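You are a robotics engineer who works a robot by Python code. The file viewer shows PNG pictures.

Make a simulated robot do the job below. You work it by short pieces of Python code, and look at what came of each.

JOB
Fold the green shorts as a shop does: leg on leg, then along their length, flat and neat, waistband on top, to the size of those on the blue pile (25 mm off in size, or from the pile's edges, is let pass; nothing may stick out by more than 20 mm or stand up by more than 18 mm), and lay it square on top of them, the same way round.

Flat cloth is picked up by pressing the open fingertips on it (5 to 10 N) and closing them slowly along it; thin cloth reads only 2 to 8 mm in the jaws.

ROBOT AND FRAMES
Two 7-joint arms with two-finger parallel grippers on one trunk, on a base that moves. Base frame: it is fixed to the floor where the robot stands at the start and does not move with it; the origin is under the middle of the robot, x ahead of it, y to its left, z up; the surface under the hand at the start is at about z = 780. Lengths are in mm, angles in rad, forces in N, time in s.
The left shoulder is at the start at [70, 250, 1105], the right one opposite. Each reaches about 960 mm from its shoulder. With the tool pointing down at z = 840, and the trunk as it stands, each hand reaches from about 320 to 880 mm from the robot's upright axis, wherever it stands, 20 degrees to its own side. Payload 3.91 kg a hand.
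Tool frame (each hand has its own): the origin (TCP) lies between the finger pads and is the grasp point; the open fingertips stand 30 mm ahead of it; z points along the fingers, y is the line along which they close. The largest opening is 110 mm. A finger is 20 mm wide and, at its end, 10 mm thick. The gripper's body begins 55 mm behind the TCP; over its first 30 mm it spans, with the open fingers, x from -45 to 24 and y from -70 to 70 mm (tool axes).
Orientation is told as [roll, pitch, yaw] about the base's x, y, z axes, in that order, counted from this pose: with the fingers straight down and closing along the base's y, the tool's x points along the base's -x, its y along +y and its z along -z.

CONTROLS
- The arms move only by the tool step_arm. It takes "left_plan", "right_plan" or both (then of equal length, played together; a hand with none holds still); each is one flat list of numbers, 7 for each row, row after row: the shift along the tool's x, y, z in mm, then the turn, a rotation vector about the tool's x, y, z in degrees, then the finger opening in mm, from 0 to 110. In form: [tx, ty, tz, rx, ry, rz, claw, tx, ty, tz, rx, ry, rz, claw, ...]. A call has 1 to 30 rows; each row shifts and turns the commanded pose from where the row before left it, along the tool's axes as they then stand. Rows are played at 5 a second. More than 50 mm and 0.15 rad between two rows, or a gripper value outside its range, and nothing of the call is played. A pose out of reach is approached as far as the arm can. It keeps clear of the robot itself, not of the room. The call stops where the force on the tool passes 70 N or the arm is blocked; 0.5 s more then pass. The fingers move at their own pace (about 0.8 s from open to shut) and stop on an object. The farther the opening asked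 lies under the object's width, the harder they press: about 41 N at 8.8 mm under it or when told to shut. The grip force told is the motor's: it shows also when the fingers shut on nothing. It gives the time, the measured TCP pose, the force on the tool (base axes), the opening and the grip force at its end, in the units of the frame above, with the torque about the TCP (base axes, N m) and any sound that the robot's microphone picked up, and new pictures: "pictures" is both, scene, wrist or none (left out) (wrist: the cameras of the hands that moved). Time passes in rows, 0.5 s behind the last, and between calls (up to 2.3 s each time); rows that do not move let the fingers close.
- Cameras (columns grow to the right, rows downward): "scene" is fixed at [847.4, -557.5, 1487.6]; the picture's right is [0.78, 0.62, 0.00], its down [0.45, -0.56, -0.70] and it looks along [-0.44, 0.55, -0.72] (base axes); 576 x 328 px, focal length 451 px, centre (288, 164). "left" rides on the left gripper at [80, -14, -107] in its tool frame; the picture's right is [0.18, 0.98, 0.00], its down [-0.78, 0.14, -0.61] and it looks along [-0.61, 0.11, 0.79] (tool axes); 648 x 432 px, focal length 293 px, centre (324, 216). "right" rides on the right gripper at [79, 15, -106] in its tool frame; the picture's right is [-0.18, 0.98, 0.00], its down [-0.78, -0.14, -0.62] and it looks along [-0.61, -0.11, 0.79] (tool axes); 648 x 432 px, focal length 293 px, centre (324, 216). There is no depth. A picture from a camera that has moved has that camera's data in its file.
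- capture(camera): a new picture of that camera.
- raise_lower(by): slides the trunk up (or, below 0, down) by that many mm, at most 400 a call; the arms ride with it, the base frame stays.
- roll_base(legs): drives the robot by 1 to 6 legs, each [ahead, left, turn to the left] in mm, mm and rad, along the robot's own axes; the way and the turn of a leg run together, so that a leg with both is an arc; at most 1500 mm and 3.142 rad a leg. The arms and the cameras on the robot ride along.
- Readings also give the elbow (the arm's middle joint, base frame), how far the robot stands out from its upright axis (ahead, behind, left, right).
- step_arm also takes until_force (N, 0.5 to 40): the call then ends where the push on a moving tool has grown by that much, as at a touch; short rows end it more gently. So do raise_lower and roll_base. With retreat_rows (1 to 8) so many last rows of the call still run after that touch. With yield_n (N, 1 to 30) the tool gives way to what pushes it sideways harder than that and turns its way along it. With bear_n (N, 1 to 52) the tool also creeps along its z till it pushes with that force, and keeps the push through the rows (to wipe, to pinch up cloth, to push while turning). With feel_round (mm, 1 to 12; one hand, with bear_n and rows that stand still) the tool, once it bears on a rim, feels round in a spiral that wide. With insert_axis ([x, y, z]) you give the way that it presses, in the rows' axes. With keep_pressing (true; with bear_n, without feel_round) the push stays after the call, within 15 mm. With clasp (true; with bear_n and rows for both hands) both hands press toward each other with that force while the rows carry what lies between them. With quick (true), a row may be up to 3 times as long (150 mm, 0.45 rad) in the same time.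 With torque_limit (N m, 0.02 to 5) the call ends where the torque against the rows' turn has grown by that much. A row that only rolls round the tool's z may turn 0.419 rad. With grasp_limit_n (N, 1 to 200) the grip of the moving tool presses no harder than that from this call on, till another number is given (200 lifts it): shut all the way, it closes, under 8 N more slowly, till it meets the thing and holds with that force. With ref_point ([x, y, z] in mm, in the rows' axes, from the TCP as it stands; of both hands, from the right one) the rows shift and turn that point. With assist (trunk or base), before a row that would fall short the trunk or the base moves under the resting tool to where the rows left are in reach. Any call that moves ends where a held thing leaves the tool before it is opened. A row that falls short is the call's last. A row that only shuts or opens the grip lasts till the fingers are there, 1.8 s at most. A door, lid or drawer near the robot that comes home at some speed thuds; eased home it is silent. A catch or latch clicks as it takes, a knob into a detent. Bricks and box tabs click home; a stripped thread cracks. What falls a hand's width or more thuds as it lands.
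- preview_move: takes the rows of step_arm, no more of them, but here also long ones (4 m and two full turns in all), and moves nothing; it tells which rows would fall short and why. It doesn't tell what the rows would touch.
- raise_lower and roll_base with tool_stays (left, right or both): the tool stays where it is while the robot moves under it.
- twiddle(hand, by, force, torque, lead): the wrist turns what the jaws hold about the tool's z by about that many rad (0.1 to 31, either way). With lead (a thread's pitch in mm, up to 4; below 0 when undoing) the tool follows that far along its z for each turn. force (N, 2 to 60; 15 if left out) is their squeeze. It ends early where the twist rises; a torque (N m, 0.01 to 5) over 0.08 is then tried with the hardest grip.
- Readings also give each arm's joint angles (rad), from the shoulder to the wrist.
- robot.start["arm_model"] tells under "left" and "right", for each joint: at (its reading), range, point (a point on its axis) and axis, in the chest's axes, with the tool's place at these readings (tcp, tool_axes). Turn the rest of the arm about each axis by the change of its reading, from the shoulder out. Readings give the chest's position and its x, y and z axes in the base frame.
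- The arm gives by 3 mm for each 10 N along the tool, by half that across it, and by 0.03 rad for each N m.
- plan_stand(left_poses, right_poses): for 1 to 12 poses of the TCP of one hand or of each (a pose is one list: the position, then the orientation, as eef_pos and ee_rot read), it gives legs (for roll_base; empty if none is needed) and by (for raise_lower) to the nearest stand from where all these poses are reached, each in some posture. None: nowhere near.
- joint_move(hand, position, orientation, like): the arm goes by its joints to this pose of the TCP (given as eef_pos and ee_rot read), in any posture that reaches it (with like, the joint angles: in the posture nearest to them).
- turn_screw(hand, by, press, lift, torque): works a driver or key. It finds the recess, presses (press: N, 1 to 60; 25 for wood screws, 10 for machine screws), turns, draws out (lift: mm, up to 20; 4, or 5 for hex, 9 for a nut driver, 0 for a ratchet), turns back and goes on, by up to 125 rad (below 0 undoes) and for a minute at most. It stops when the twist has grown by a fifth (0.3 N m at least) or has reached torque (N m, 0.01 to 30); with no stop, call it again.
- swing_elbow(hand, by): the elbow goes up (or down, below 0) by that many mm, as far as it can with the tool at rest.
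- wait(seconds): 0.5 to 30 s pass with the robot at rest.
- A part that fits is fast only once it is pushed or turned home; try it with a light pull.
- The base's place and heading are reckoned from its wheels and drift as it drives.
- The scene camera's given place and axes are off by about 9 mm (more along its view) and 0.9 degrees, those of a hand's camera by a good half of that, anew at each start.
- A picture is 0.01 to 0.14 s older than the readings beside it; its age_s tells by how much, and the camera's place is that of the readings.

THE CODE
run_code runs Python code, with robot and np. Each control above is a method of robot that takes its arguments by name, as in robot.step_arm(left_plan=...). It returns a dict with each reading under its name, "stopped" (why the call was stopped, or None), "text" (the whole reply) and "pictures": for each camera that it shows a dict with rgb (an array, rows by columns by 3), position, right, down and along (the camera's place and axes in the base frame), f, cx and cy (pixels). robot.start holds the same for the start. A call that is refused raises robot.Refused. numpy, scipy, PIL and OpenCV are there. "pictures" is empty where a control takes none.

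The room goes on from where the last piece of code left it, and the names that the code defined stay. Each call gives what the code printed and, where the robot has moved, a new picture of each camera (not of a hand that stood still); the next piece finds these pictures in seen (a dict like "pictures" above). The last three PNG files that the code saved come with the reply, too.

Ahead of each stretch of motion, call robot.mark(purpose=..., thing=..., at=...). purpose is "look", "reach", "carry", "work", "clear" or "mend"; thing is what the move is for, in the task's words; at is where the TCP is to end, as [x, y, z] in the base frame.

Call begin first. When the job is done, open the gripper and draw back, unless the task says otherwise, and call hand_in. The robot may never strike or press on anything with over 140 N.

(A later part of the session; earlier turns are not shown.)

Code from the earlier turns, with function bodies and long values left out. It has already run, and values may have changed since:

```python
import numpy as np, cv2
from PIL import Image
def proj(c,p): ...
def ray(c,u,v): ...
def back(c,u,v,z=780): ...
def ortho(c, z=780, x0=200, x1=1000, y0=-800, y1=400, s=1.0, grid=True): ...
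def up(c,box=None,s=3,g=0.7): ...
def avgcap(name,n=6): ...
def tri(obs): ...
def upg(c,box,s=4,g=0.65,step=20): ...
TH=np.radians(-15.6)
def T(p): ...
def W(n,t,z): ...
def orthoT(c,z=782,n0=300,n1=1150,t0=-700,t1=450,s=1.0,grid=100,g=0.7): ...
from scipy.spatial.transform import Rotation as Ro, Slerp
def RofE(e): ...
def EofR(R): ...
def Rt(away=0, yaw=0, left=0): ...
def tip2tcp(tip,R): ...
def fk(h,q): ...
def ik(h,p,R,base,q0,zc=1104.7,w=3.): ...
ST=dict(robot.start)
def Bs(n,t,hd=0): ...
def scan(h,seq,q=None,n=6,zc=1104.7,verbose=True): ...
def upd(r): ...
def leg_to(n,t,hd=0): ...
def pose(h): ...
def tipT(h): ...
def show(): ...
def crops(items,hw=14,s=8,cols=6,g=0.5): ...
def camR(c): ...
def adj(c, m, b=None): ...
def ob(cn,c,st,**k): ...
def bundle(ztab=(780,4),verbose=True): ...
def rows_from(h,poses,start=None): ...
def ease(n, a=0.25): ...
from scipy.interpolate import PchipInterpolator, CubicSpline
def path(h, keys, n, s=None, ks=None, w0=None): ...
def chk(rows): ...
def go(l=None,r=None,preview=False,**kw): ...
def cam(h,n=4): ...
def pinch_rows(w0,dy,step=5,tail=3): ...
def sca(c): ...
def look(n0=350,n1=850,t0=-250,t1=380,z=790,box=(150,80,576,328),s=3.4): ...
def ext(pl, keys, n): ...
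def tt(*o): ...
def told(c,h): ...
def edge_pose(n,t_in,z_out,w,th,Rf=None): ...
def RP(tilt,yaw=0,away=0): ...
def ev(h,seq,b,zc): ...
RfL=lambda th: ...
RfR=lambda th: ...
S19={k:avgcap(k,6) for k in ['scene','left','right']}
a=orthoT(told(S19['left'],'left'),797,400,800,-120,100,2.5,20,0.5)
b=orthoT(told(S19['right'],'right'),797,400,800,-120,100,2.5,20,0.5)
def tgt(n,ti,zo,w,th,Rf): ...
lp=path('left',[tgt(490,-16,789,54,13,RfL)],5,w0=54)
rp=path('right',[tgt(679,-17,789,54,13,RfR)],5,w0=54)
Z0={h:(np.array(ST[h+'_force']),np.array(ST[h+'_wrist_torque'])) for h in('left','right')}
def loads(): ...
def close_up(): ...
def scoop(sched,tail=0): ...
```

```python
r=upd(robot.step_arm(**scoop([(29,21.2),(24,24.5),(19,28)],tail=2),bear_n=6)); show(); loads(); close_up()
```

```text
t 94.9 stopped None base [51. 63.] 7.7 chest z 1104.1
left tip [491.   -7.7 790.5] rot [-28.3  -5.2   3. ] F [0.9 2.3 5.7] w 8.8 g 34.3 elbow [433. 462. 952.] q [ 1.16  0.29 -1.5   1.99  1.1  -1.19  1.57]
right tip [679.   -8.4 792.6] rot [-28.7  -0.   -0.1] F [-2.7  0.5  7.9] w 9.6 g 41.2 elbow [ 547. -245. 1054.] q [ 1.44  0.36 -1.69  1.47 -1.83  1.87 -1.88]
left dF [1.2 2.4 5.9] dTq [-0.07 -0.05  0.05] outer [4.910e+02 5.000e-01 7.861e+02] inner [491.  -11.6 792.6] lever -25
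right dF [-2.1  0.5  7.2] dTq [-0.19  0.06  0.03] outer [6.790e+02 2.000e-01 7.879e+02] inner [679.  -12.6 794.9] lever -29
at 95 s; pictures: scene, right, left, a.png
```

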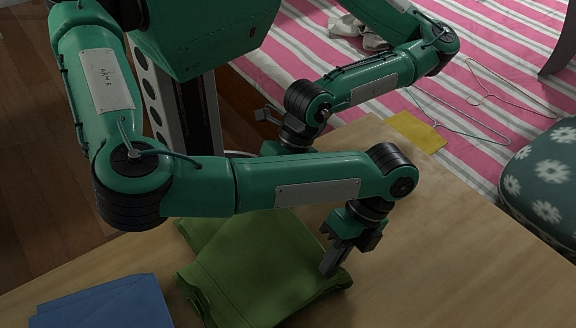

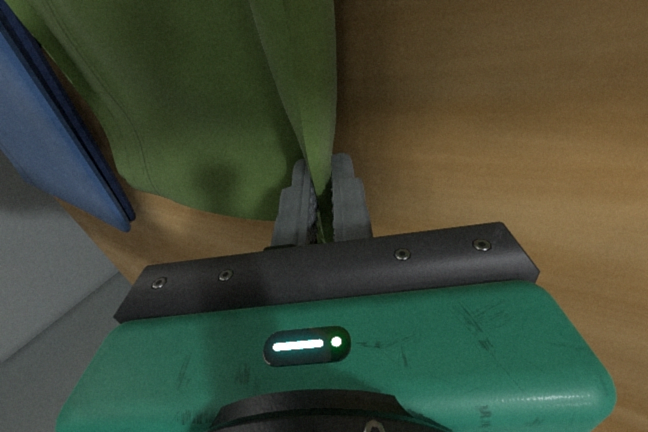

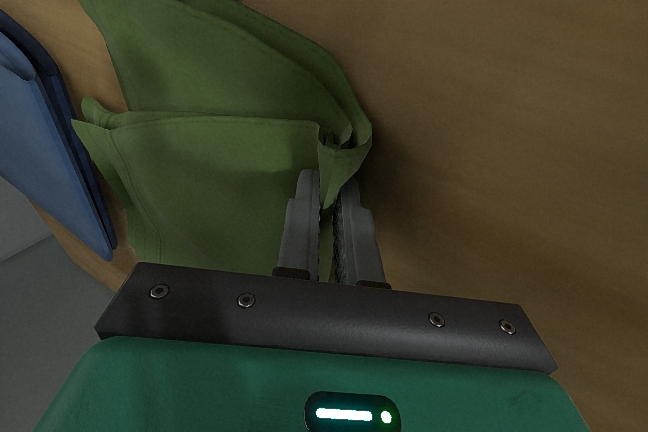

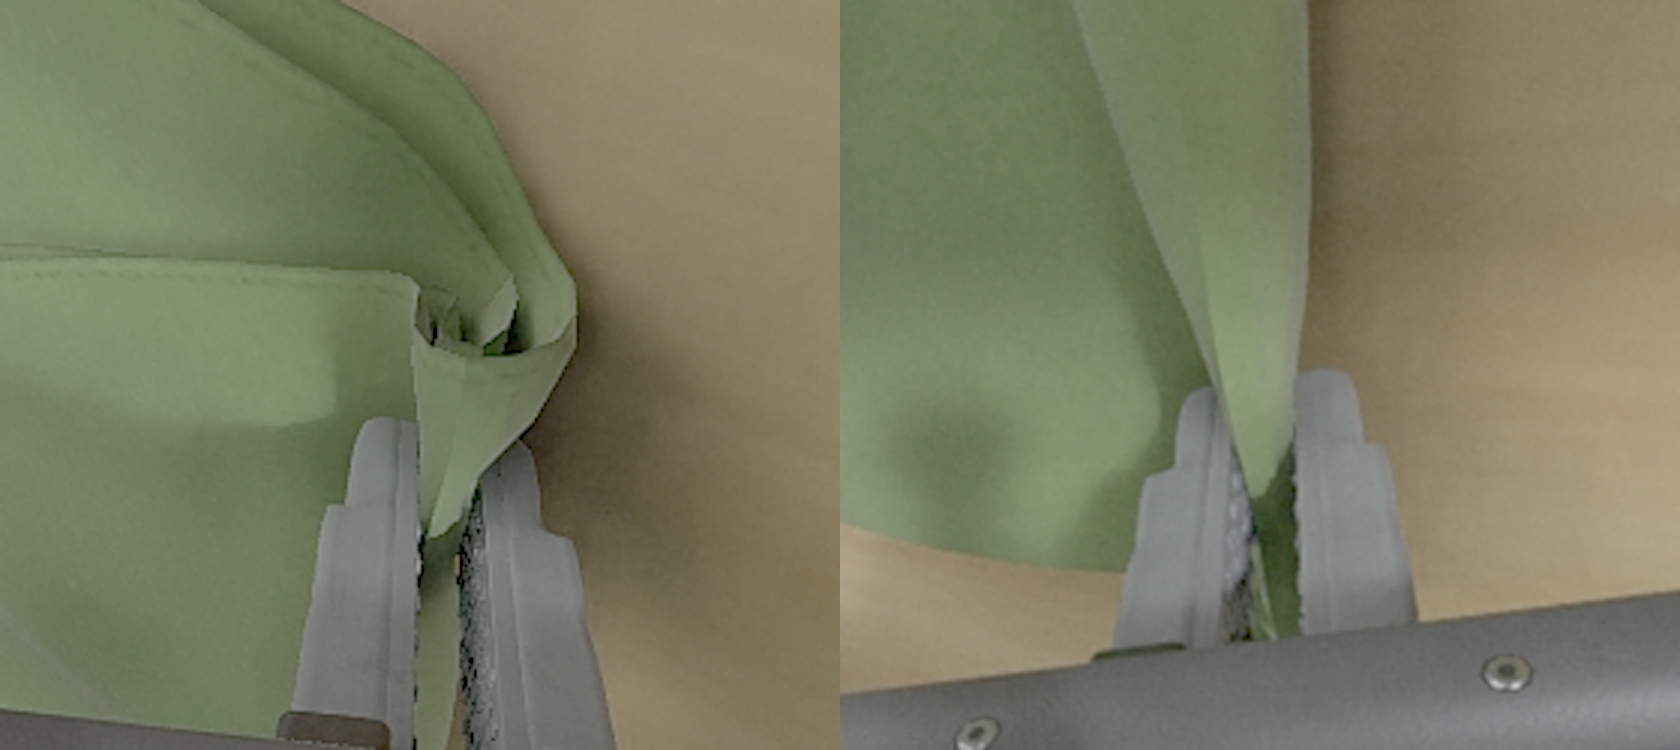

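```python
HALF=np.linalg.norm(tipT('left')-tipT('right'))/2; print(HALF)
def pair(cn,ct,z,psi,tilt,w=0):
    d=np.array([np.cos(np.radians(psi)),np.sin(np.radians(psi)),0])*HALF; c=np.array([cn,ct,z],float)
    return (c-d,RP(tilt,psi,5.5),w),(c+d,RP(tilt,psi,0),w)
def pair_path(keys,n,ks=None,w=0):
    # keys: (cn,ct,z,psi,tilt); the first is the present one
    K=np.array(keys,float)
    if ks is None:
        d=np.r_[0,np.cumsum(np.linalg.norm(np.diff(K[:,:3],axis=0),axis=1))]; ks=d/d[-1]
    f=PchipInterpolator(ks,K); l=[];r=[]
    for u in np.clip(ease(n),0,1):
        a,b=pair(*f(u),w); l.append((tip2tcp(a[0],a[1]),a[1],w)); r.append((tip2tcp(b[0],b[1]),b[1],w))
    return l,r
def now_key():
    a,b=tipT('left'),tipT('right'); c=(a+b)/2; psi=np.degrees(np.arctan2(b[1]-a[1],b[0]-a[0]))
    z=T(pose('right')[1][:,2]); return [c[0],c[1],c[2],psi,np.degrees(np.arccos(-z[2]))]
GOAL=(150,45,-27)
x,y,hd=ST['robot x, y, heading']; bn,bt=T([x,y,0])[:2]; hd=np.degrees(hd-TH); dpsi=hd-GOAL[2]
rel=Ro.from_euler('z',np.radians(dpsi)).apply([615-GOAL[0],-465-GOAL[1],0]); cE=rel[:2]+[bn,bt]; print(cE,dpsi)
b0=tuple(ST['robot x, y, heading']); bG=Bs(*GOAL)
keys=[(585,-8,891,0,28),(600,-60,1020,2,25),(cE[0],cE[1],1068,dpsi-8.4,25)]
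keys2=[(615,-465,1068,-8.4,25),(612,-522,1040,-8.4,25),(632,-430,930,-8.4,35),(652,-300,824,-8.4,45)]
for i,h in enumerate(('left','right')):
    scan(h,[(pair(*k)[i][0].round(0),pair(*k)[i][1],b0) for k in keys]+[(pair(*k)[i][0].round(0),pair(*k)[i][1],bG) for k in keys2],q=np.array(ST[h+'_joint angles']),zc=1204,n=3)
```

```text
93.98633852288322
[723.56752794 -91.73748447] 34.693182427194635
left [491.  -8. 891.] [ 1.16  0.29 -1.5   1.98  1.12 -1.18  1.55] 0.0 [ 431.  462. 1053.] [ 470.   95. 1084.]
left [ 506.  -63. 1020.] [ 1.38  0.09 -1.36  1.87  1.31 -1.38  1.66] 0.0 [ 477.  389. 1133.] [ 482.   29. 1218.]
left [ 639. -133. 1068.] [ 1.5  -0.16 -1.33  1.37  1.25 -1.41  1.84] 0.0 [ 488.  290. 1183.] [ 579.  -59. 1266.]
left [ 522. -451. 1068.] [ 1.5  -0.16 -1.33  1.37  1.25 -1.41  1.84] 0.0 [ 638.  -17. 1183.] [ 515. -356. 1266.]
left [ 519. -508. 1040.] [ 1.48 -0.3  -1.36  1.12  1.23 -1.33  1.75] 0.0 [ 599.  -59. 1176.] [ 512. -413. 1238.]
left [ 539. -416.  930.] [ 1.24  0.04 -1.46  1.58  0.98 -1.11  1.91] 0.0 [ 664.   58. 1079.] [ 537. -289. 1109.]
left [ 559. -286.  824.] [ 0.98  0.43 -1.52  1.88  0.68 -0.81  1.94] 0.0 [670. 224. 998.] [ 561. -130.  979.]
right [679.  -8. 891.] [ 1.44  0.35 -1.69  1.46 -1.83  1.86 -1.89] 0.0 [ 547. -244. 1153.] [ 679.   95. 1085.]
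right [ 694.  -57. 1020.] [ 1.61  0.5  -1.59  1.56 -1.72  1.97 -2.02] 0.0 [ 536. -301. 1219.] [ 691.   36. 1219.]
right [ 808.  -50. 1068.] [ 1.7   0.4  -1.63  1.25 -1.84  1.81 -2.68] 0.0 [ 544. -262. 1253.] [ 767.   33. 1267.]
right [ 708. -479. 1068.] [ 1.7   0.4  -1.63  1.25 -1.84  1.81 -2.68] 0.0 [ 370. -503. 1253.] [ 722. -387. 1267.]
right [ 705. -536. 1040.] [ 1.66  0.45 -1.65  1.18 -1.88  1.73 -2.77] 0.0 [ 356. -518. 1239.] [ 719. -444. 1239.]
right [ 725. -444.  930.] [ 1.53  0.26 -1.77  1.2  -2.02  1.72 -2.52] 0.0 [ 411. -464. 1186.] [ 743. -319. 1110.]
right [ 745. -314.  824.] [ 1.35 -0.1  -1.89  0.93 -2.13  1.76 -2.35] 0.0 [ 470. -335. 1113.] [ 768. -160.  980.]
at 95 s; pictures: none, as the robot has not moved
```

```python
robot.mark(purpose='carry',thing='folded green shorts, onto the blue pile',at=[float(v) for v in tip2tcp((745,-314,824),RP(45,-8.4))])
r=upd(robot.raise_lower(by=100)); show()
if not ST['stopped']:
    k0=now_key(); print(k0)
    lp,rp=pair_path([k0,(600,-60,1020,2,25),(cE[0],cE[1],1068,dpsi-8.4,25)],16)
    r=go(lp,rp)
S20=look(t0=-330,t1=250,box=(100,60,450,328),s=4)
```

```text
t 96.8 stopped None base [51. 63.] 7.7 chest z 1204.4
left tip [491.2  -8.7 887.8] rot [-28.   -5.1   2.9] F [ 0.7 -0.6 -1.4] w 8.4 g 32.3 elbow [ 433.  461. 1052.] q [ 1.16  0.28 -1.51  1.99  1.09 -1.19  1.58]
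right tip [679.8  -8.3 889.3] rot [-28.2   0.    0. ] F [-1.7  0.1  0.2] w 8.4 g 38.4 elbow [ 547. -246. 1154.] q [ 1.44  0.36 -1.7   1.48 -1.83  1.86 -1.88]
[np.float64(585.4886727397318), np.float64(-8.456958370483292), np.float64(888.5325055560813), np.float64(0.12232849396836167), np.float64(28.189523520436524)]
{'left_plan': (16, np.float64(29.3), np.float64(0.085)), 'right_plan': (16, np.float64(24.5), np.float64(0.085))}
t 101.1 stopped None base [51. 63.] 7.7 chest z 1205.4
left tip [ 637.3 -133.2 1069.1] rot [-24.9  -5.2  28.4] F [ 1.4  1.1 -1.6] w 8.4 g 31.6 elbow [ 489.  291. 1184.] q [ 1.5  -0.16 -1.32  1.39  1.24 -1.42  1.86]
right tip [ 807.3  -51.  1068.6] rot [-25.1   0.1  26.3] F [-1.6 -0.2 -0.8] w 8.4 g 36.8 elbow [ 534. -258. 1309.] q [ 1.87  0.39 -1.9   1.28 -1.63  1.66 -2.63]
["left joints allow a turn about the tool's z of: [3.491, -0.873]", "right joints allow a turn about the tool's z of: [5.585, -0.349]"]
at 102 s; pictures: scene, right, left, a.png, b.png
```

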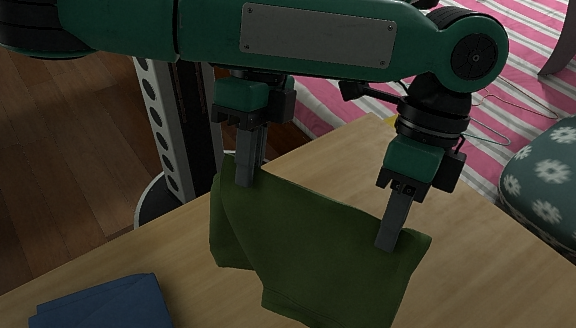

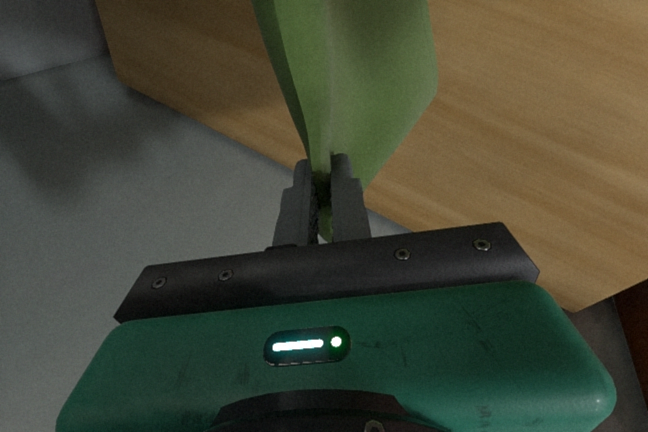

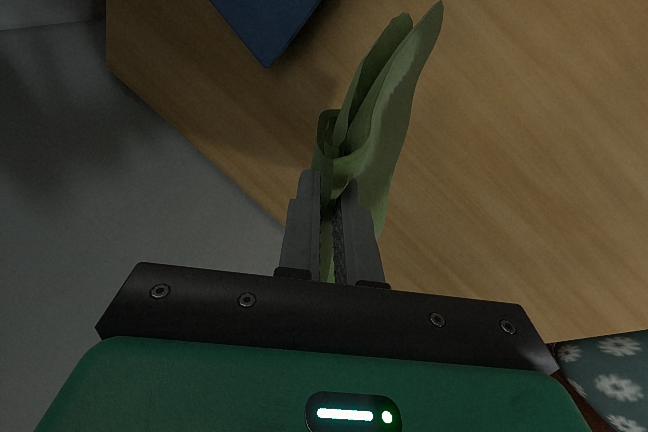

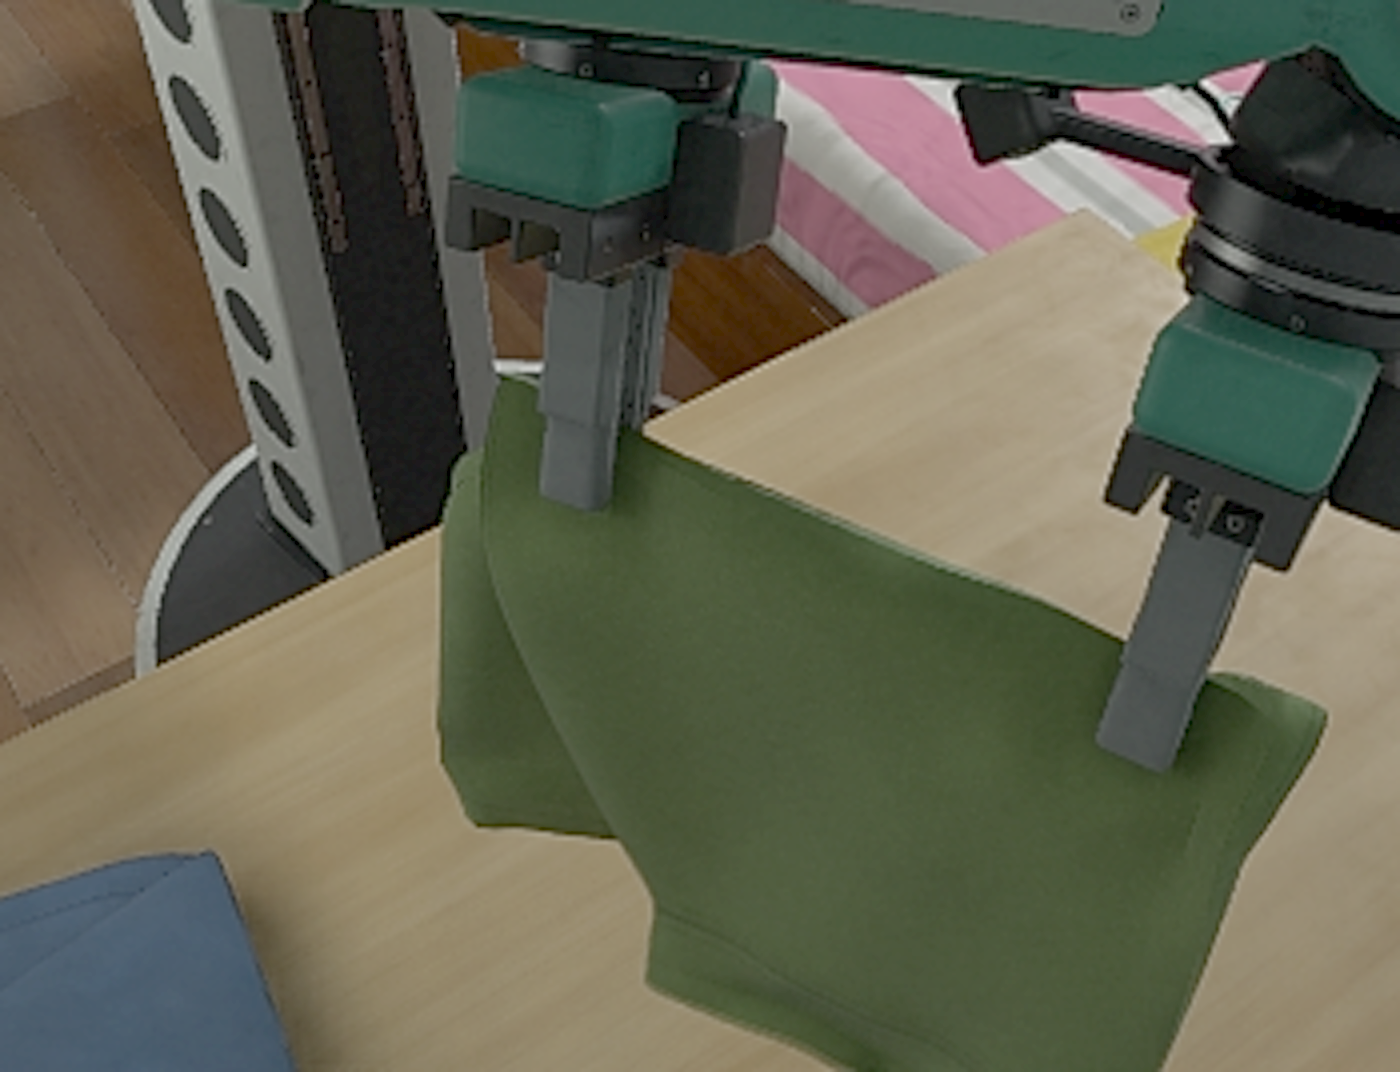

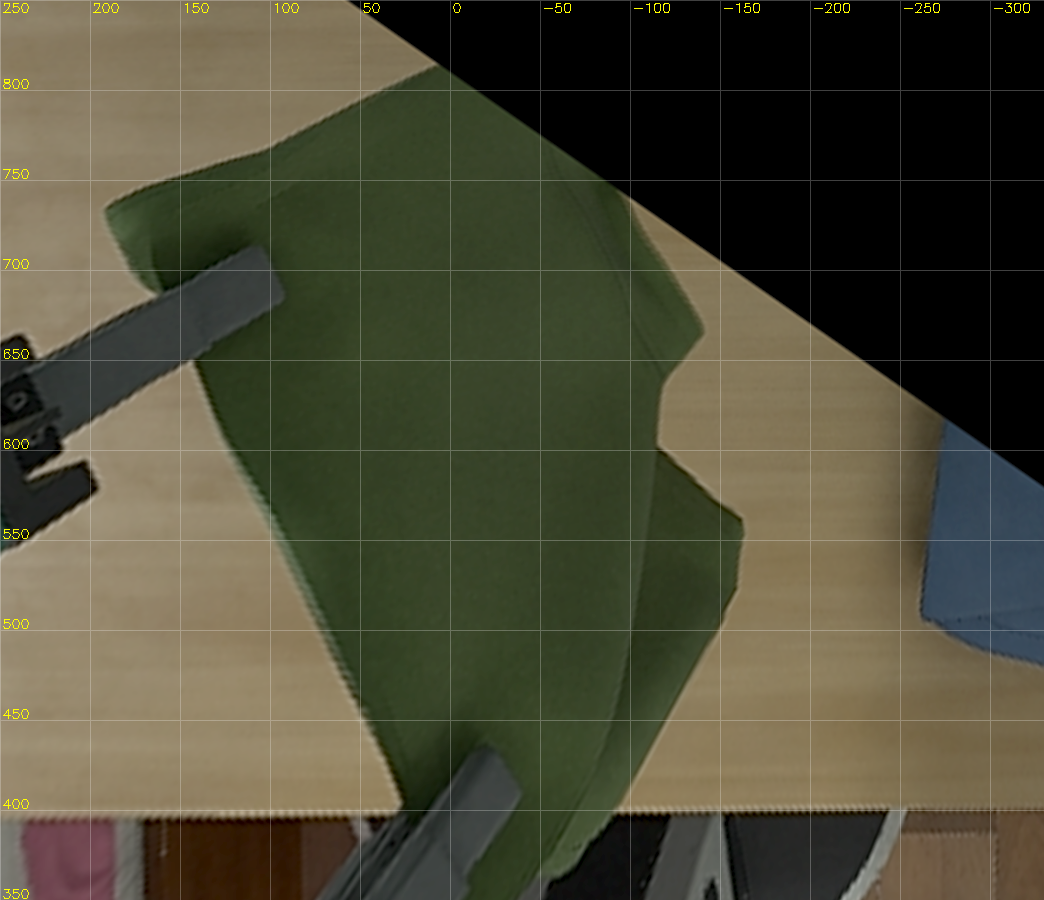

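```python
lg=leg_to(*GOAL); print(lg)
r=upd(robot.roll_base(legs=[lg])); show(); print(now_key())
S21={k:avgcap(k,6) for k in ['scene','left','right']}
def ov(S,z=802,n0=400,n1=900,t0=-680,t1=-180,s=1.7):
    return np.hstack([orthoT(told(S[h],h),z,n0,n1,t0,t1,s,50,0.45) for h in('left','right')])
Image.fromarray(ov(S21)).save('a.png')
Image.fromarray(np.vstack([up(S21['left'],(0,0,648,280),2,0.45),up(S21['right'],(0,0,648,280),2,0.45)])).save('b.png')
```

```text
[102.24378095877017, -1.167060797665037, -0.6055102613495843]
t 104.3 stopped None base [150.  43.] -26.7 chest z 1205.3
left tip [ 519.6 -446.5 1069.7] rot [-25.   -5.1  -5.9] F [ 1.3  0.1 -1.5] w 8.4 g 31.5 elbow [ 638.  -13. 1184.] q [ 1.5  -0.16 -1.32  1.39  1.24 -1.42  1.86]
right tip [ 706.2 -474.4 1069.7] rot [-25.1   0.1  -7.9] F [-1.3  0.8 -0.9] w 8.0 g 36.4 elbow [ 363. -491. 1310.] q [ 1.87  0.39 -1.9   1.28 -1.63  1.67 -2.63]
[np.float64(612.8894818302215), np.float64(-460.4536193929539), np.float64(1069.723092793034), np.float64(-8.515188213142153), np.float64(25.095796101768677)]
at 106 s; pictures: scene, right, left, a.png, b.png
```

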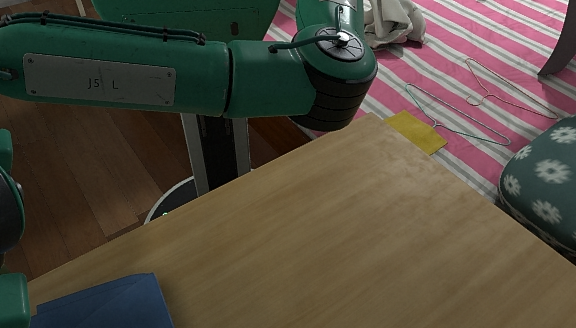

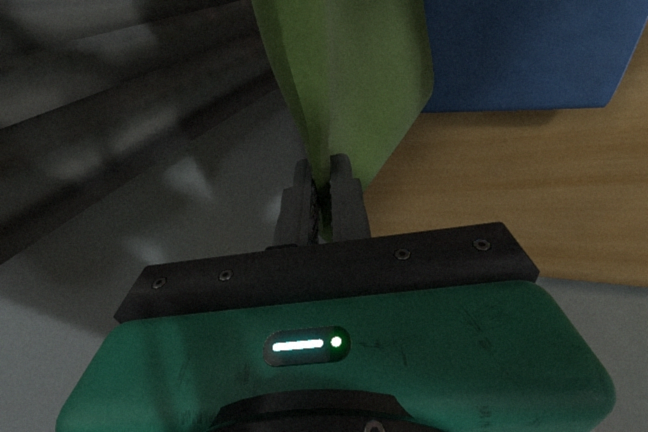

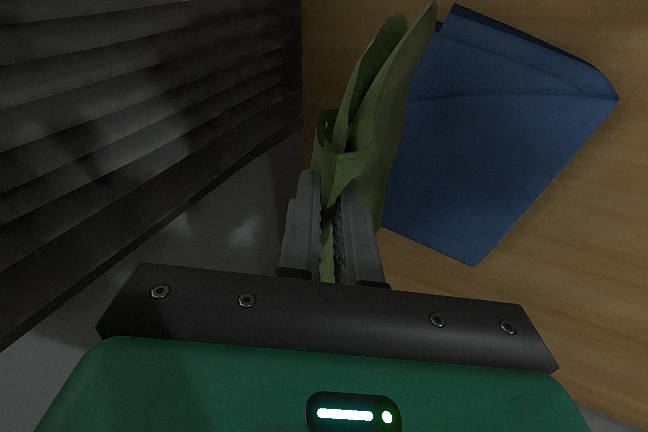

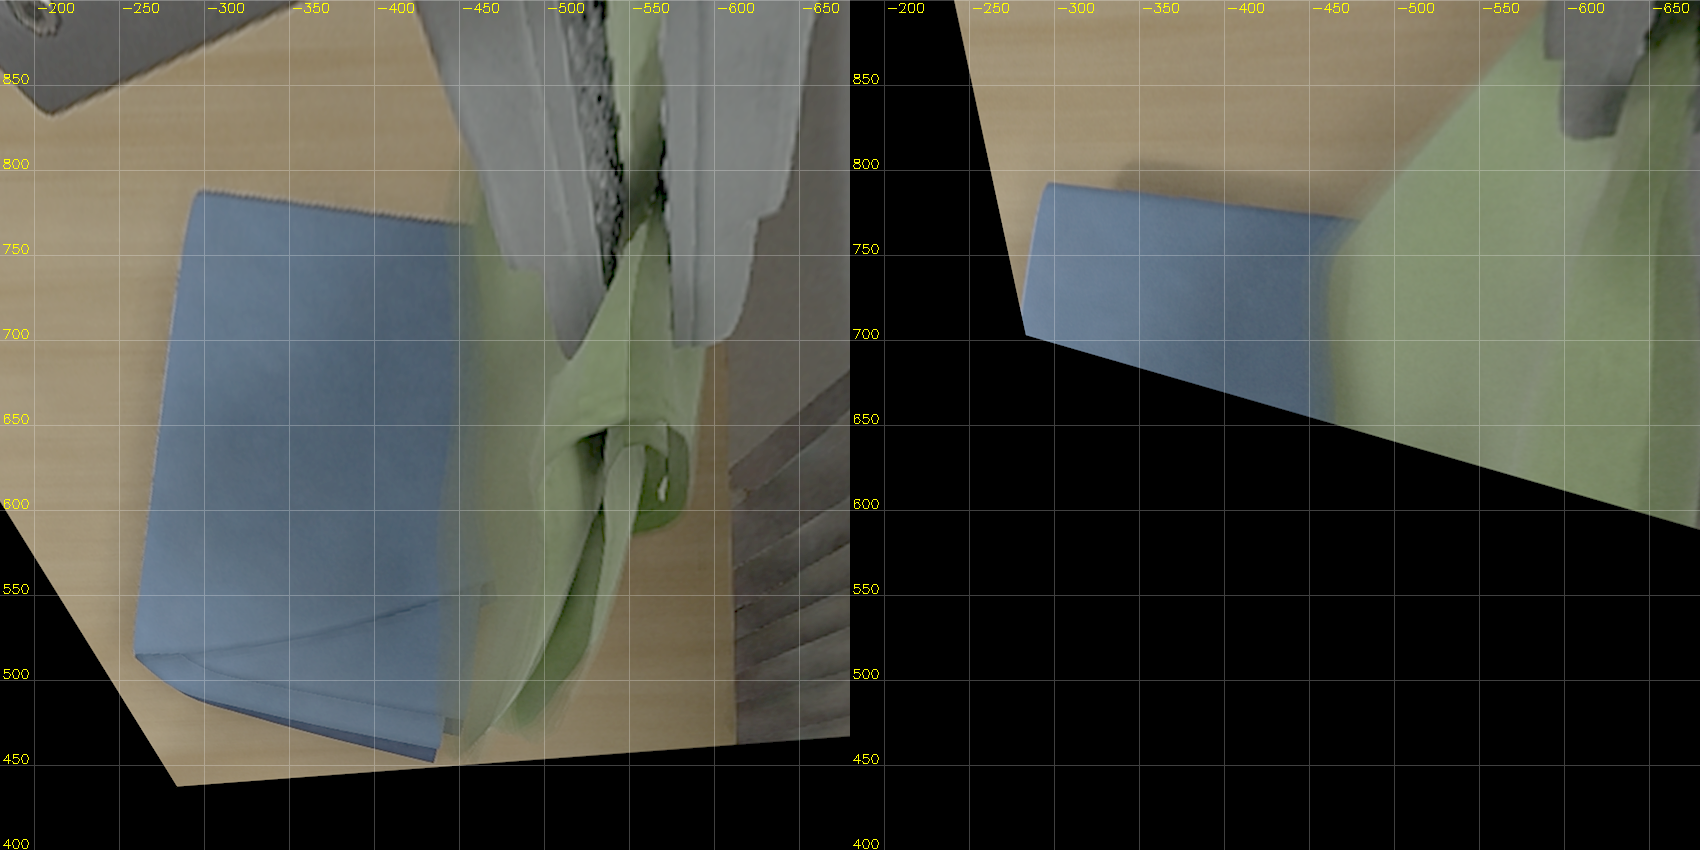

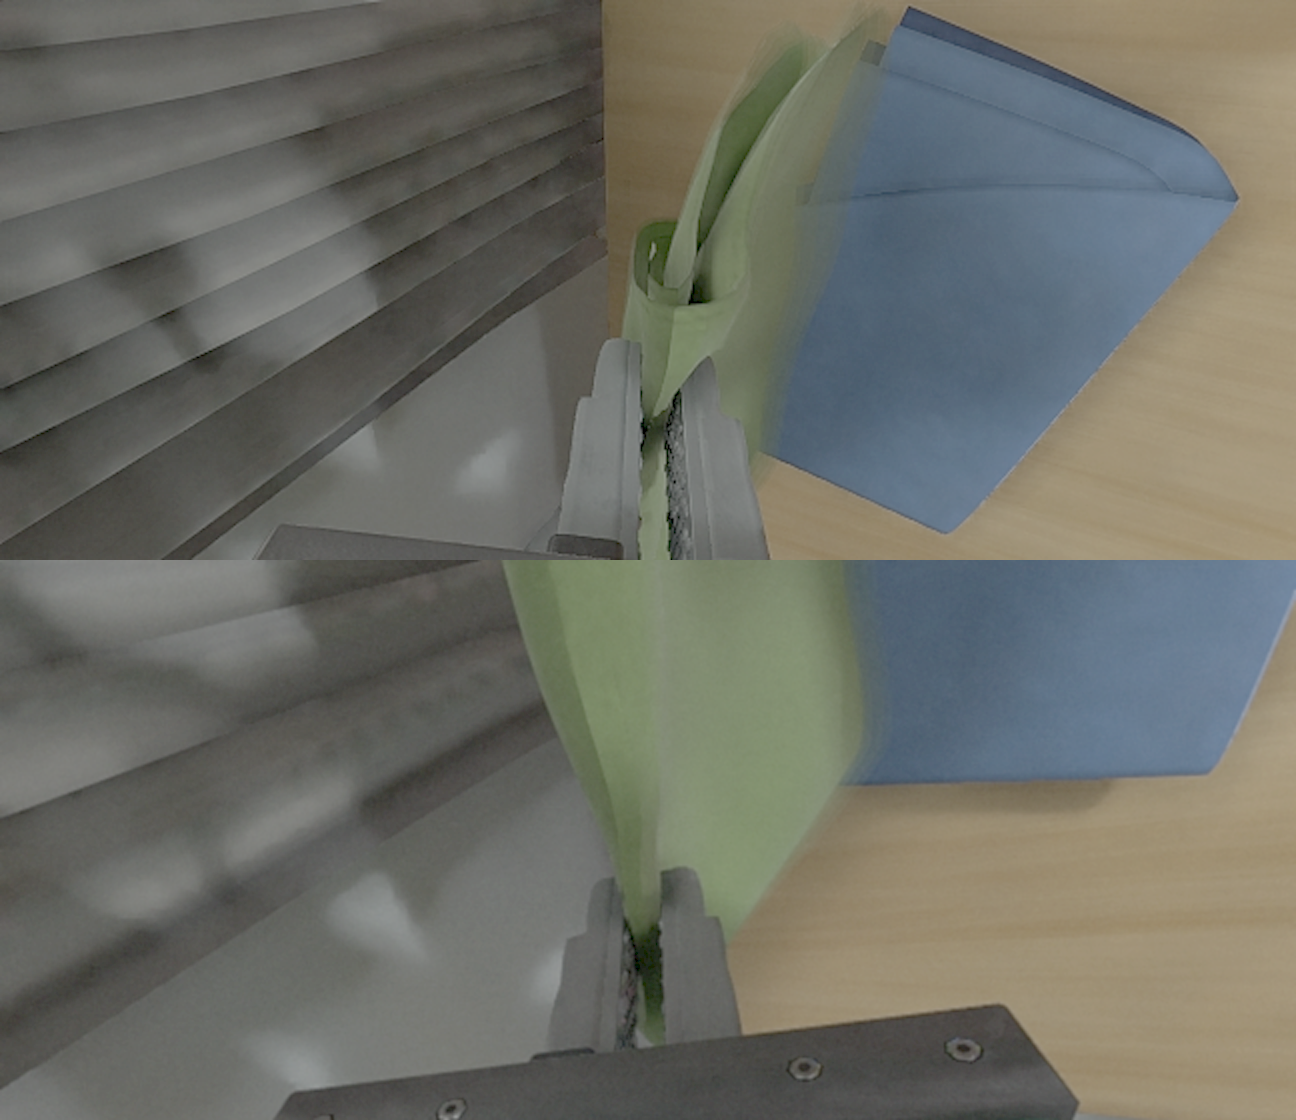

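```python
s20=sca(S20['scene']); l20=told(S20['left'],'left')
print('hem outer',tt((s20,219.5,266.5),(l20,441,1)),'alt',tt((s20,210,250.5),(l20,441,1)),tt((s20,210,250.5),(l20,405,13)),tt((s20,219.5,266.5),(l20,405,13)))
# waistband corner on the vertical plane of the hands
a=np.array([637.3,-133.2]); b=np.array([807.3,-51]); d=(b-a)/np.linalg.norm(b-a); nn=np.array([-d[1],d[0]])
for nm,u,v in [('wb',262,305.5),('hem',219.5,266.5),('hem2',254,269),('fold',225,154)]:
    o=T(s20['position']); rr=T(ray(s20,u,v))
    for off in(-15,0,20):
        s=((a-o[:2])@nn+off)/(rr[:2]@nn); p=o+s*rr; print(nm,off,round((p[:2]-a)@d),round(1069-p[2]),end=' | ')
    print()
S22={k:avgcap(k,1) for k in ['left','right']}
Image.fromarray(np.vstack([up(S22['left'],(0,0,648,280),2,0.45),up(S22['right'],(0,0,648,280),2,0.45)])).save('b.png')
Image.fromarray(up(S20['left'],(280,0,480,240),4,0.45)).save('a.png')
```

```text
hem outer (array([ 580., -169.,  820.]), [[-1.1, 0.2], [0.6, 2.1]]) alt (array([ 572., -171.,  862.]), [[2.4, -0.4], [-1.5, -4.8]]) (array([ 592., -182.,  895.]), [[0.4, -0.1], [-0.2, -0.7]]) (array([ 602., -181.,  860.]), [[-3.4, 0.5], [1.9, 6.0]])
wb -15 21 288 | wb 0 11 324 | wb 20 -3 373 | 
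hem -15 -58 229 | hem 0 -72 263 | hem 20 -91 307 | 
hem2 -15 11 181 | hem2 0 0 212 | hem2 20 -14 253 | 
fold -15 -17 -49 | fold 0 -29 -30 | fold 20 -46 -5 |
at 108 s; pictures: b.png, a.png
```

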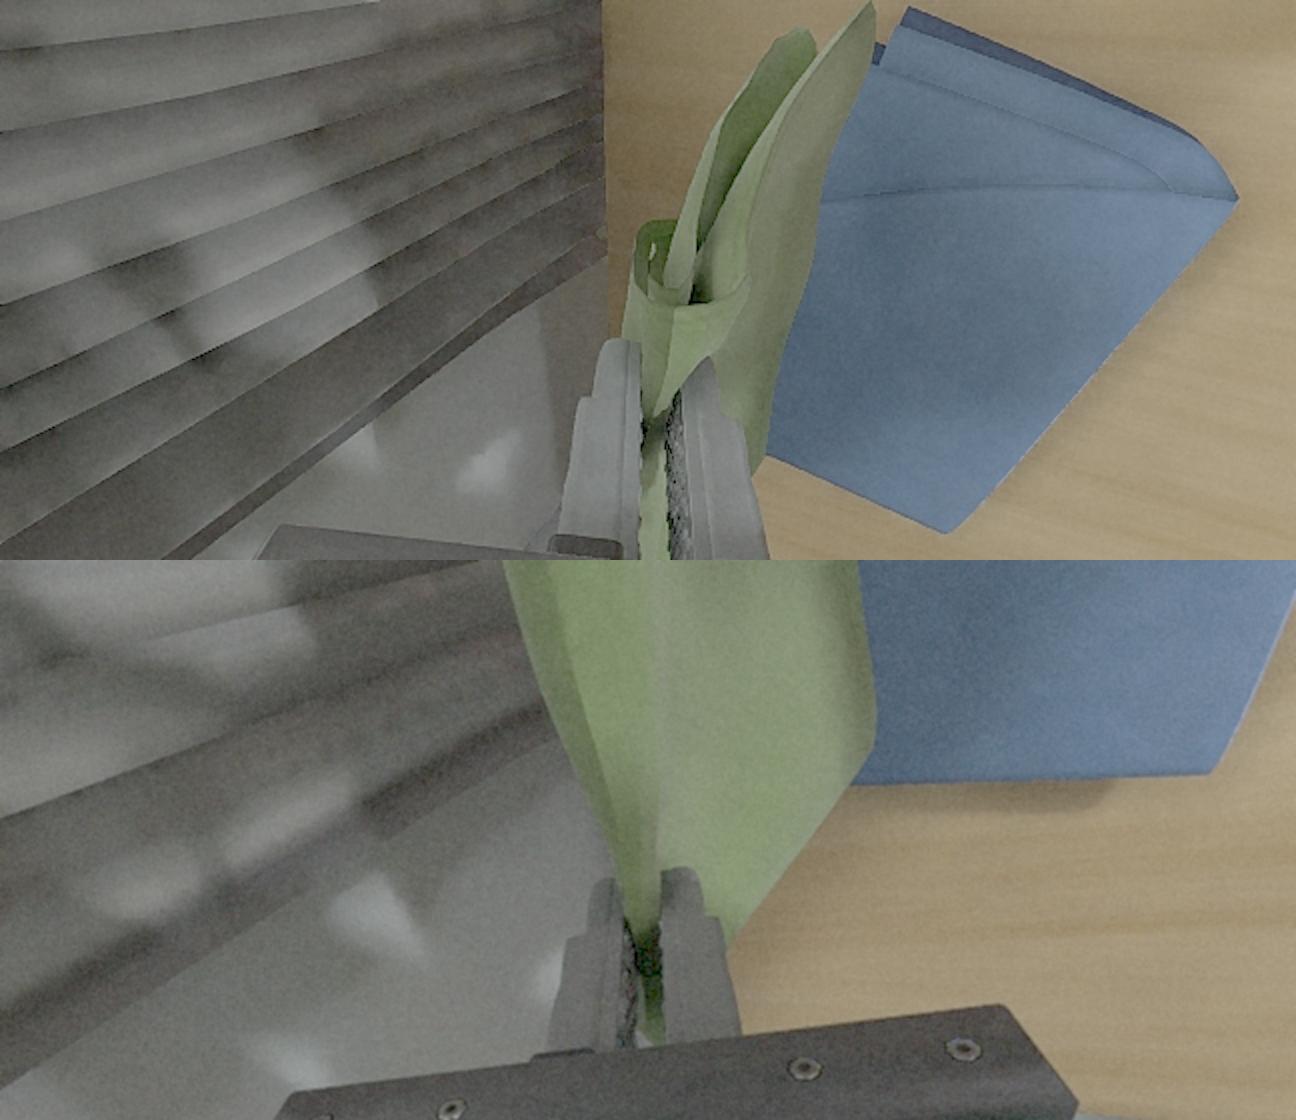

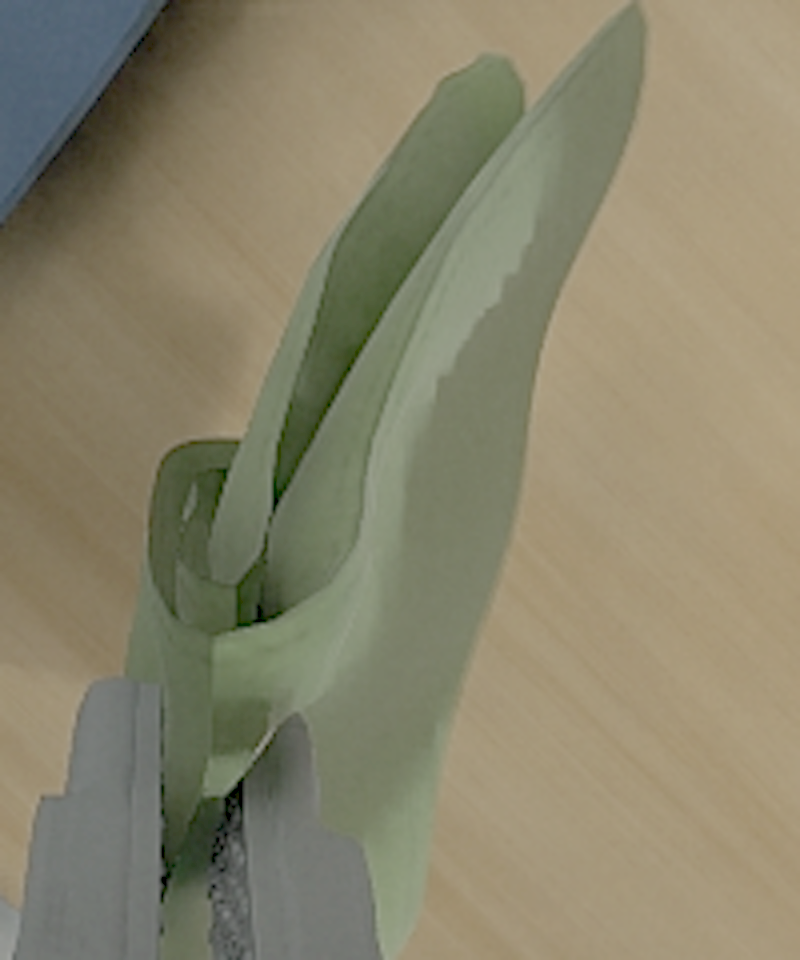

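```python
l22=told(S22['left'],'left'); r22=told(S22['right'],'right')
print('far corner both',tt((l22,381,232),(r22,437,93)))
for z in(890,870,850): print(z,T(back(l22,435,1,z)).round(0),T(back(l22,403,14,z)).round(0),T(back(r22,437,93,z)).round(0),T(back(l22,381,232,z)).round(0))
ev_=np.array([0.991,-0.132]); vv_=np.array([-0.132,-0.991]); O_=np.array([790,-296.])
cF=O_-(49+HALF)*ev_+45*vv_; print(cF)
def K(t,z,tilt): return (cF[0]+0.133*(t-cF[1]),t,z,-7.6,tilt)
keysA=[now_key(),K(-535,1062,33),K(-556,1036,35),K(-540,1012,35),K(-490,982,36),K(-450,955,38)]
keysB=[K(-400,905,42),K(-355,858,46),K(cF[1],826,48)]
b0=tuple(ST['robot x, y, heading'])
for i,h in enumerate(('left','right')):
    scan(h,[(pair(*k)[i][0].round(0),pair(*k)[i][1],b0) for k in keysA+keysB],q=np.array(ST[h+'_joint angles']),zc=1205,n=2)
lp,rp=pair_path(keysA,20)
go(lp,rp,preview=True)
```

```text
far corner both (array([ 736., -446.,  853.]), [[-1.1, -0.2], [1.6, -0.4]])
890 [ 446. -440.  890.] [ 457. -464.  890.] [ 725. -441.  890.] [ 702. -439.  890.]
870 [ 447. -443.  870.] [ 459. -468.  870.] [ 731. -445.  870.] [ 720. -442.  870.]
850 [ 449. -446.  850.] [ 461. -473.  850.] [ 737. -448.  850.] [ 738. -445.  850.]
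[ 642.36053852 -321.72080331]
left [ 520. -447. 1070.] [ 1.49 -0.15 -1.32  1.39  1.24 -1.42  1.85] 0.0 [ 640.  -15. 1182.] [ 513. -352. 1268.]
left [ 521. -523. 1062.] [ 1.47 -0.27 -1.32  1.17  1.17 -1.23  1.79] 0.0 [ 607.  -51. 1172.] [ 516. -402. 1246.]
left [ 518. -544. 1036.] [ 1.42 -0.31 -1.35  1.11  1.13 -1.16  1.77] 0.0 [ 595.  -60. 1156.] [ 514. -417. 1215.]
left [ 520. -528. 1012.] [ 1.39 -0.26 -1.38  1.18  1.1  -1.14  1.8 ] 0.0 [ 607.  -45. 1140.] [ 516. -401. 1191.]
left [ 527. -478.  982.] [ 1.32 -0.12 -1.41  1.4   1.04 -1.13  1.89] 0.0 [6.400e+02 1.000e+00 1.113e+03] [ 523. -348. 1159.]
left [ 532. -438.  955.] [ 1.26  0.   -1.44  1.56  0.96 -1.09  1.94] 0.0 [ 659.   43. 1089.] [ 529. -302. 1128.]
left [ 539. -388.  905.] [ 1.15  0.15 -1.48  1.71  0.82 -0.99  1.98] 0.0 [ 671.  105. 1046.] [ 538. -240. 1068.]
left [ 545. -343.  858.] [ 1.04  0.29 -1.5   1.8   0.69 -0.87  2.  ] 0.0 [ 668.  165. 1009.] [ 545. -184. 1010.]
left [ 549. -309.  826.] [ 0.96  0.38 -1.52  1.85  0.61 -0.78  1.99] 0.0 [662. 208. 989.] [ 550. -145.  972.]
right [ 706. -474. 1070.] [ 1.86  0.38 -1.9   1.27 -1.63  1.67 -2.63] 0.0 [ 369. -494. 1308.] [ 720. -382. 1269.]
right [ 707. -547. 1062.] [ 1.85  0.4  -1.98  1.2  -1.74  1.63 -2.73] 0.0 [ 364. -500. 1303.] [ 723. -428. 1246.]
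right [ 704. -568. 1036.] [ 1.82  0.41 -2.01  1.19 -1.79  1.59 -2.73] 0.0 [ 363. -505. 1290.] [ 721. -443. 1216.]
right [ 706. -552. 1012.] [ 1.79  0.39 -2.02  1.2  -1.8   1.57 -2.68] 0.0 [ 370. -501. 1280.] [ 723. -427. 1192.]
right [ 713. -502.  982.] [ 1.75  0.32 -2.02  1.24 -1.81  1.59 -2.56] 0.0 [ 392. -482. 1267.] [ 730. -374. 1160.]
right [ 718. -462.  955.] [ 1.71  0.25 -2.04  1.24 -1.83  1.61 -2.47] 0.0 [ 413. -460. 1252.] [ 736. -328. 1128.]
right [ 725. -412.  905.] [ 1.63  0.12 -2.08  1.19 -1.87  1.63 -2.37] 0.0 [ 444. -421. 1220.] [ 744. -266. 1068.]
right [ 731. -367.  858.] [ 1.54 -0.01 -2.12  1.09 -1.9   1.65 -2.3 ] 0.0 [ 467. -374. 1183.] [ 752. -210. 1011.]
right [ 736. -334.  826.] [ 1.46 -0.11 -2.14  0.98 -1.92  1.66 -2.28] 0.0 [ 479. -336. 1154.] [ 758. -172.  973.]
{'left_plan': (20, np.float64(16.0), np.float64(0.027)), 'right_plan': (20, np.float64(16.0), np.float64(0.027))}
left hand would fall short: row 7 (row 7: the arm would meet the other arm; short by 3.0 mm and 0.0 rad; another posture of the arm reaches the last pose; with assist the robot looks for a place from which the rows are in reach)
at 108 s; pictures: scene
```

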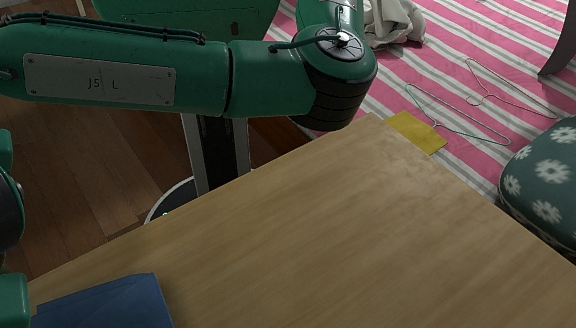

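```python
def pair(cn,ct,z,psi,tiltR,tiltL,w=0):
    d=np.array([np.cos(np.radians(psi)),np.sin(np.radians(psi)),0])*HALF; c=np.array([cn,ct,z],float)
    return (c-d,RP(tiltL,psi,5.5),w),(c+d,RP(tiltR,psi,0),w)
def now_key():
    a,b=tipT('left'),tipT('right'); c=(a+b)/2; psi=np.degrees(np.arctan2(b[1]-a[1],b[0]-a[0]))
    f=lambda h:(lambda z:np.degrees(np.arctan2(np.hypot(z[1],0),-z[2])))(Ro.from_euler('z',-np.radians(psi)).apply(T(pose(h)[1][:,2])))
    return [c[0],c[1],c[2],psi,f('right'),f('left')]
def K(t,z,a,b): return (cF[0]+0.133*(t-cF[1]),t,z,-7.6,a,b)
keysA=[now_key(),K(-528,1056,30,44),K(-552,1020,32,46),K(-543,992,32,46),K(-495,978,35,46),K(-448,963,38,46)]
print(np.round(keysA[0],1))
lp,rp=pair_path(keysA,20)
go(lp,rp,preview=True)
```

```text
[ 612.9 -460.5 1069.7   -8.5   25.1   24.9]
{'left_plan': (20, np.float64(16.8), np.float64(0.073)), 'right_plan': (20, np.float64(17.4), np.float64(0.02))}
every row is in reach
at 108 s; pictures: scene
```

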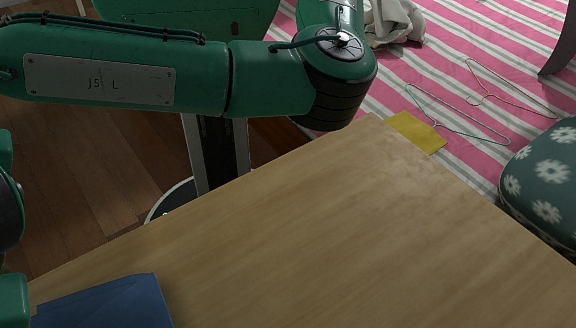

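```python
r=go(lp,rp)
S23={k:avgcap(k,3) for k in ['scene','left','right']}
Image.fromarray(np.vstack([up(S23['left'],(0,0,648,280),2,0.45),up(S23['right'],(0,0,648,280),2,0.45)])).save('b.png')
Image.fromarray(ov(S23)).save('a.png')
```

```text
{'left_plan': (20, np.float64(16.8), np.float64(0.073)), 'right_plan': (20, np.float64(17.4), np.float64(0.02))}
t 113.5 stopped None base [150.  43.] -26.6 chest z 1205.4
left tip [ 533.5 -435.9  962.3] rot [-46.1  -3.9  -3.4] F [ 0.6 -0.3 -1.7] w 8.0 g 30.3 elbow [ 662.   69. 1068.] q [ 1.21  0.05 -1.41  1.63  0.85 -0.99  1.99]
right tip [ 718.8 -461.6  962.5] rot [-38.1  -0.1  -7.5] F [-0.6  1.1 -0.3] w 8.0 g 36.1 elbow [ 408. -459. 1258.] q [ 1.73  0.26 -2.03  1.26 -1.83  1.62 -2.48]
["left joints allow a turn about the tool's z of: [5.411, -1.571]", "right joints allow a turn about the tool's z of: [5.585, -0.524]"]
at 114 s; pictures: scene, right, left, b.png, a.png
```

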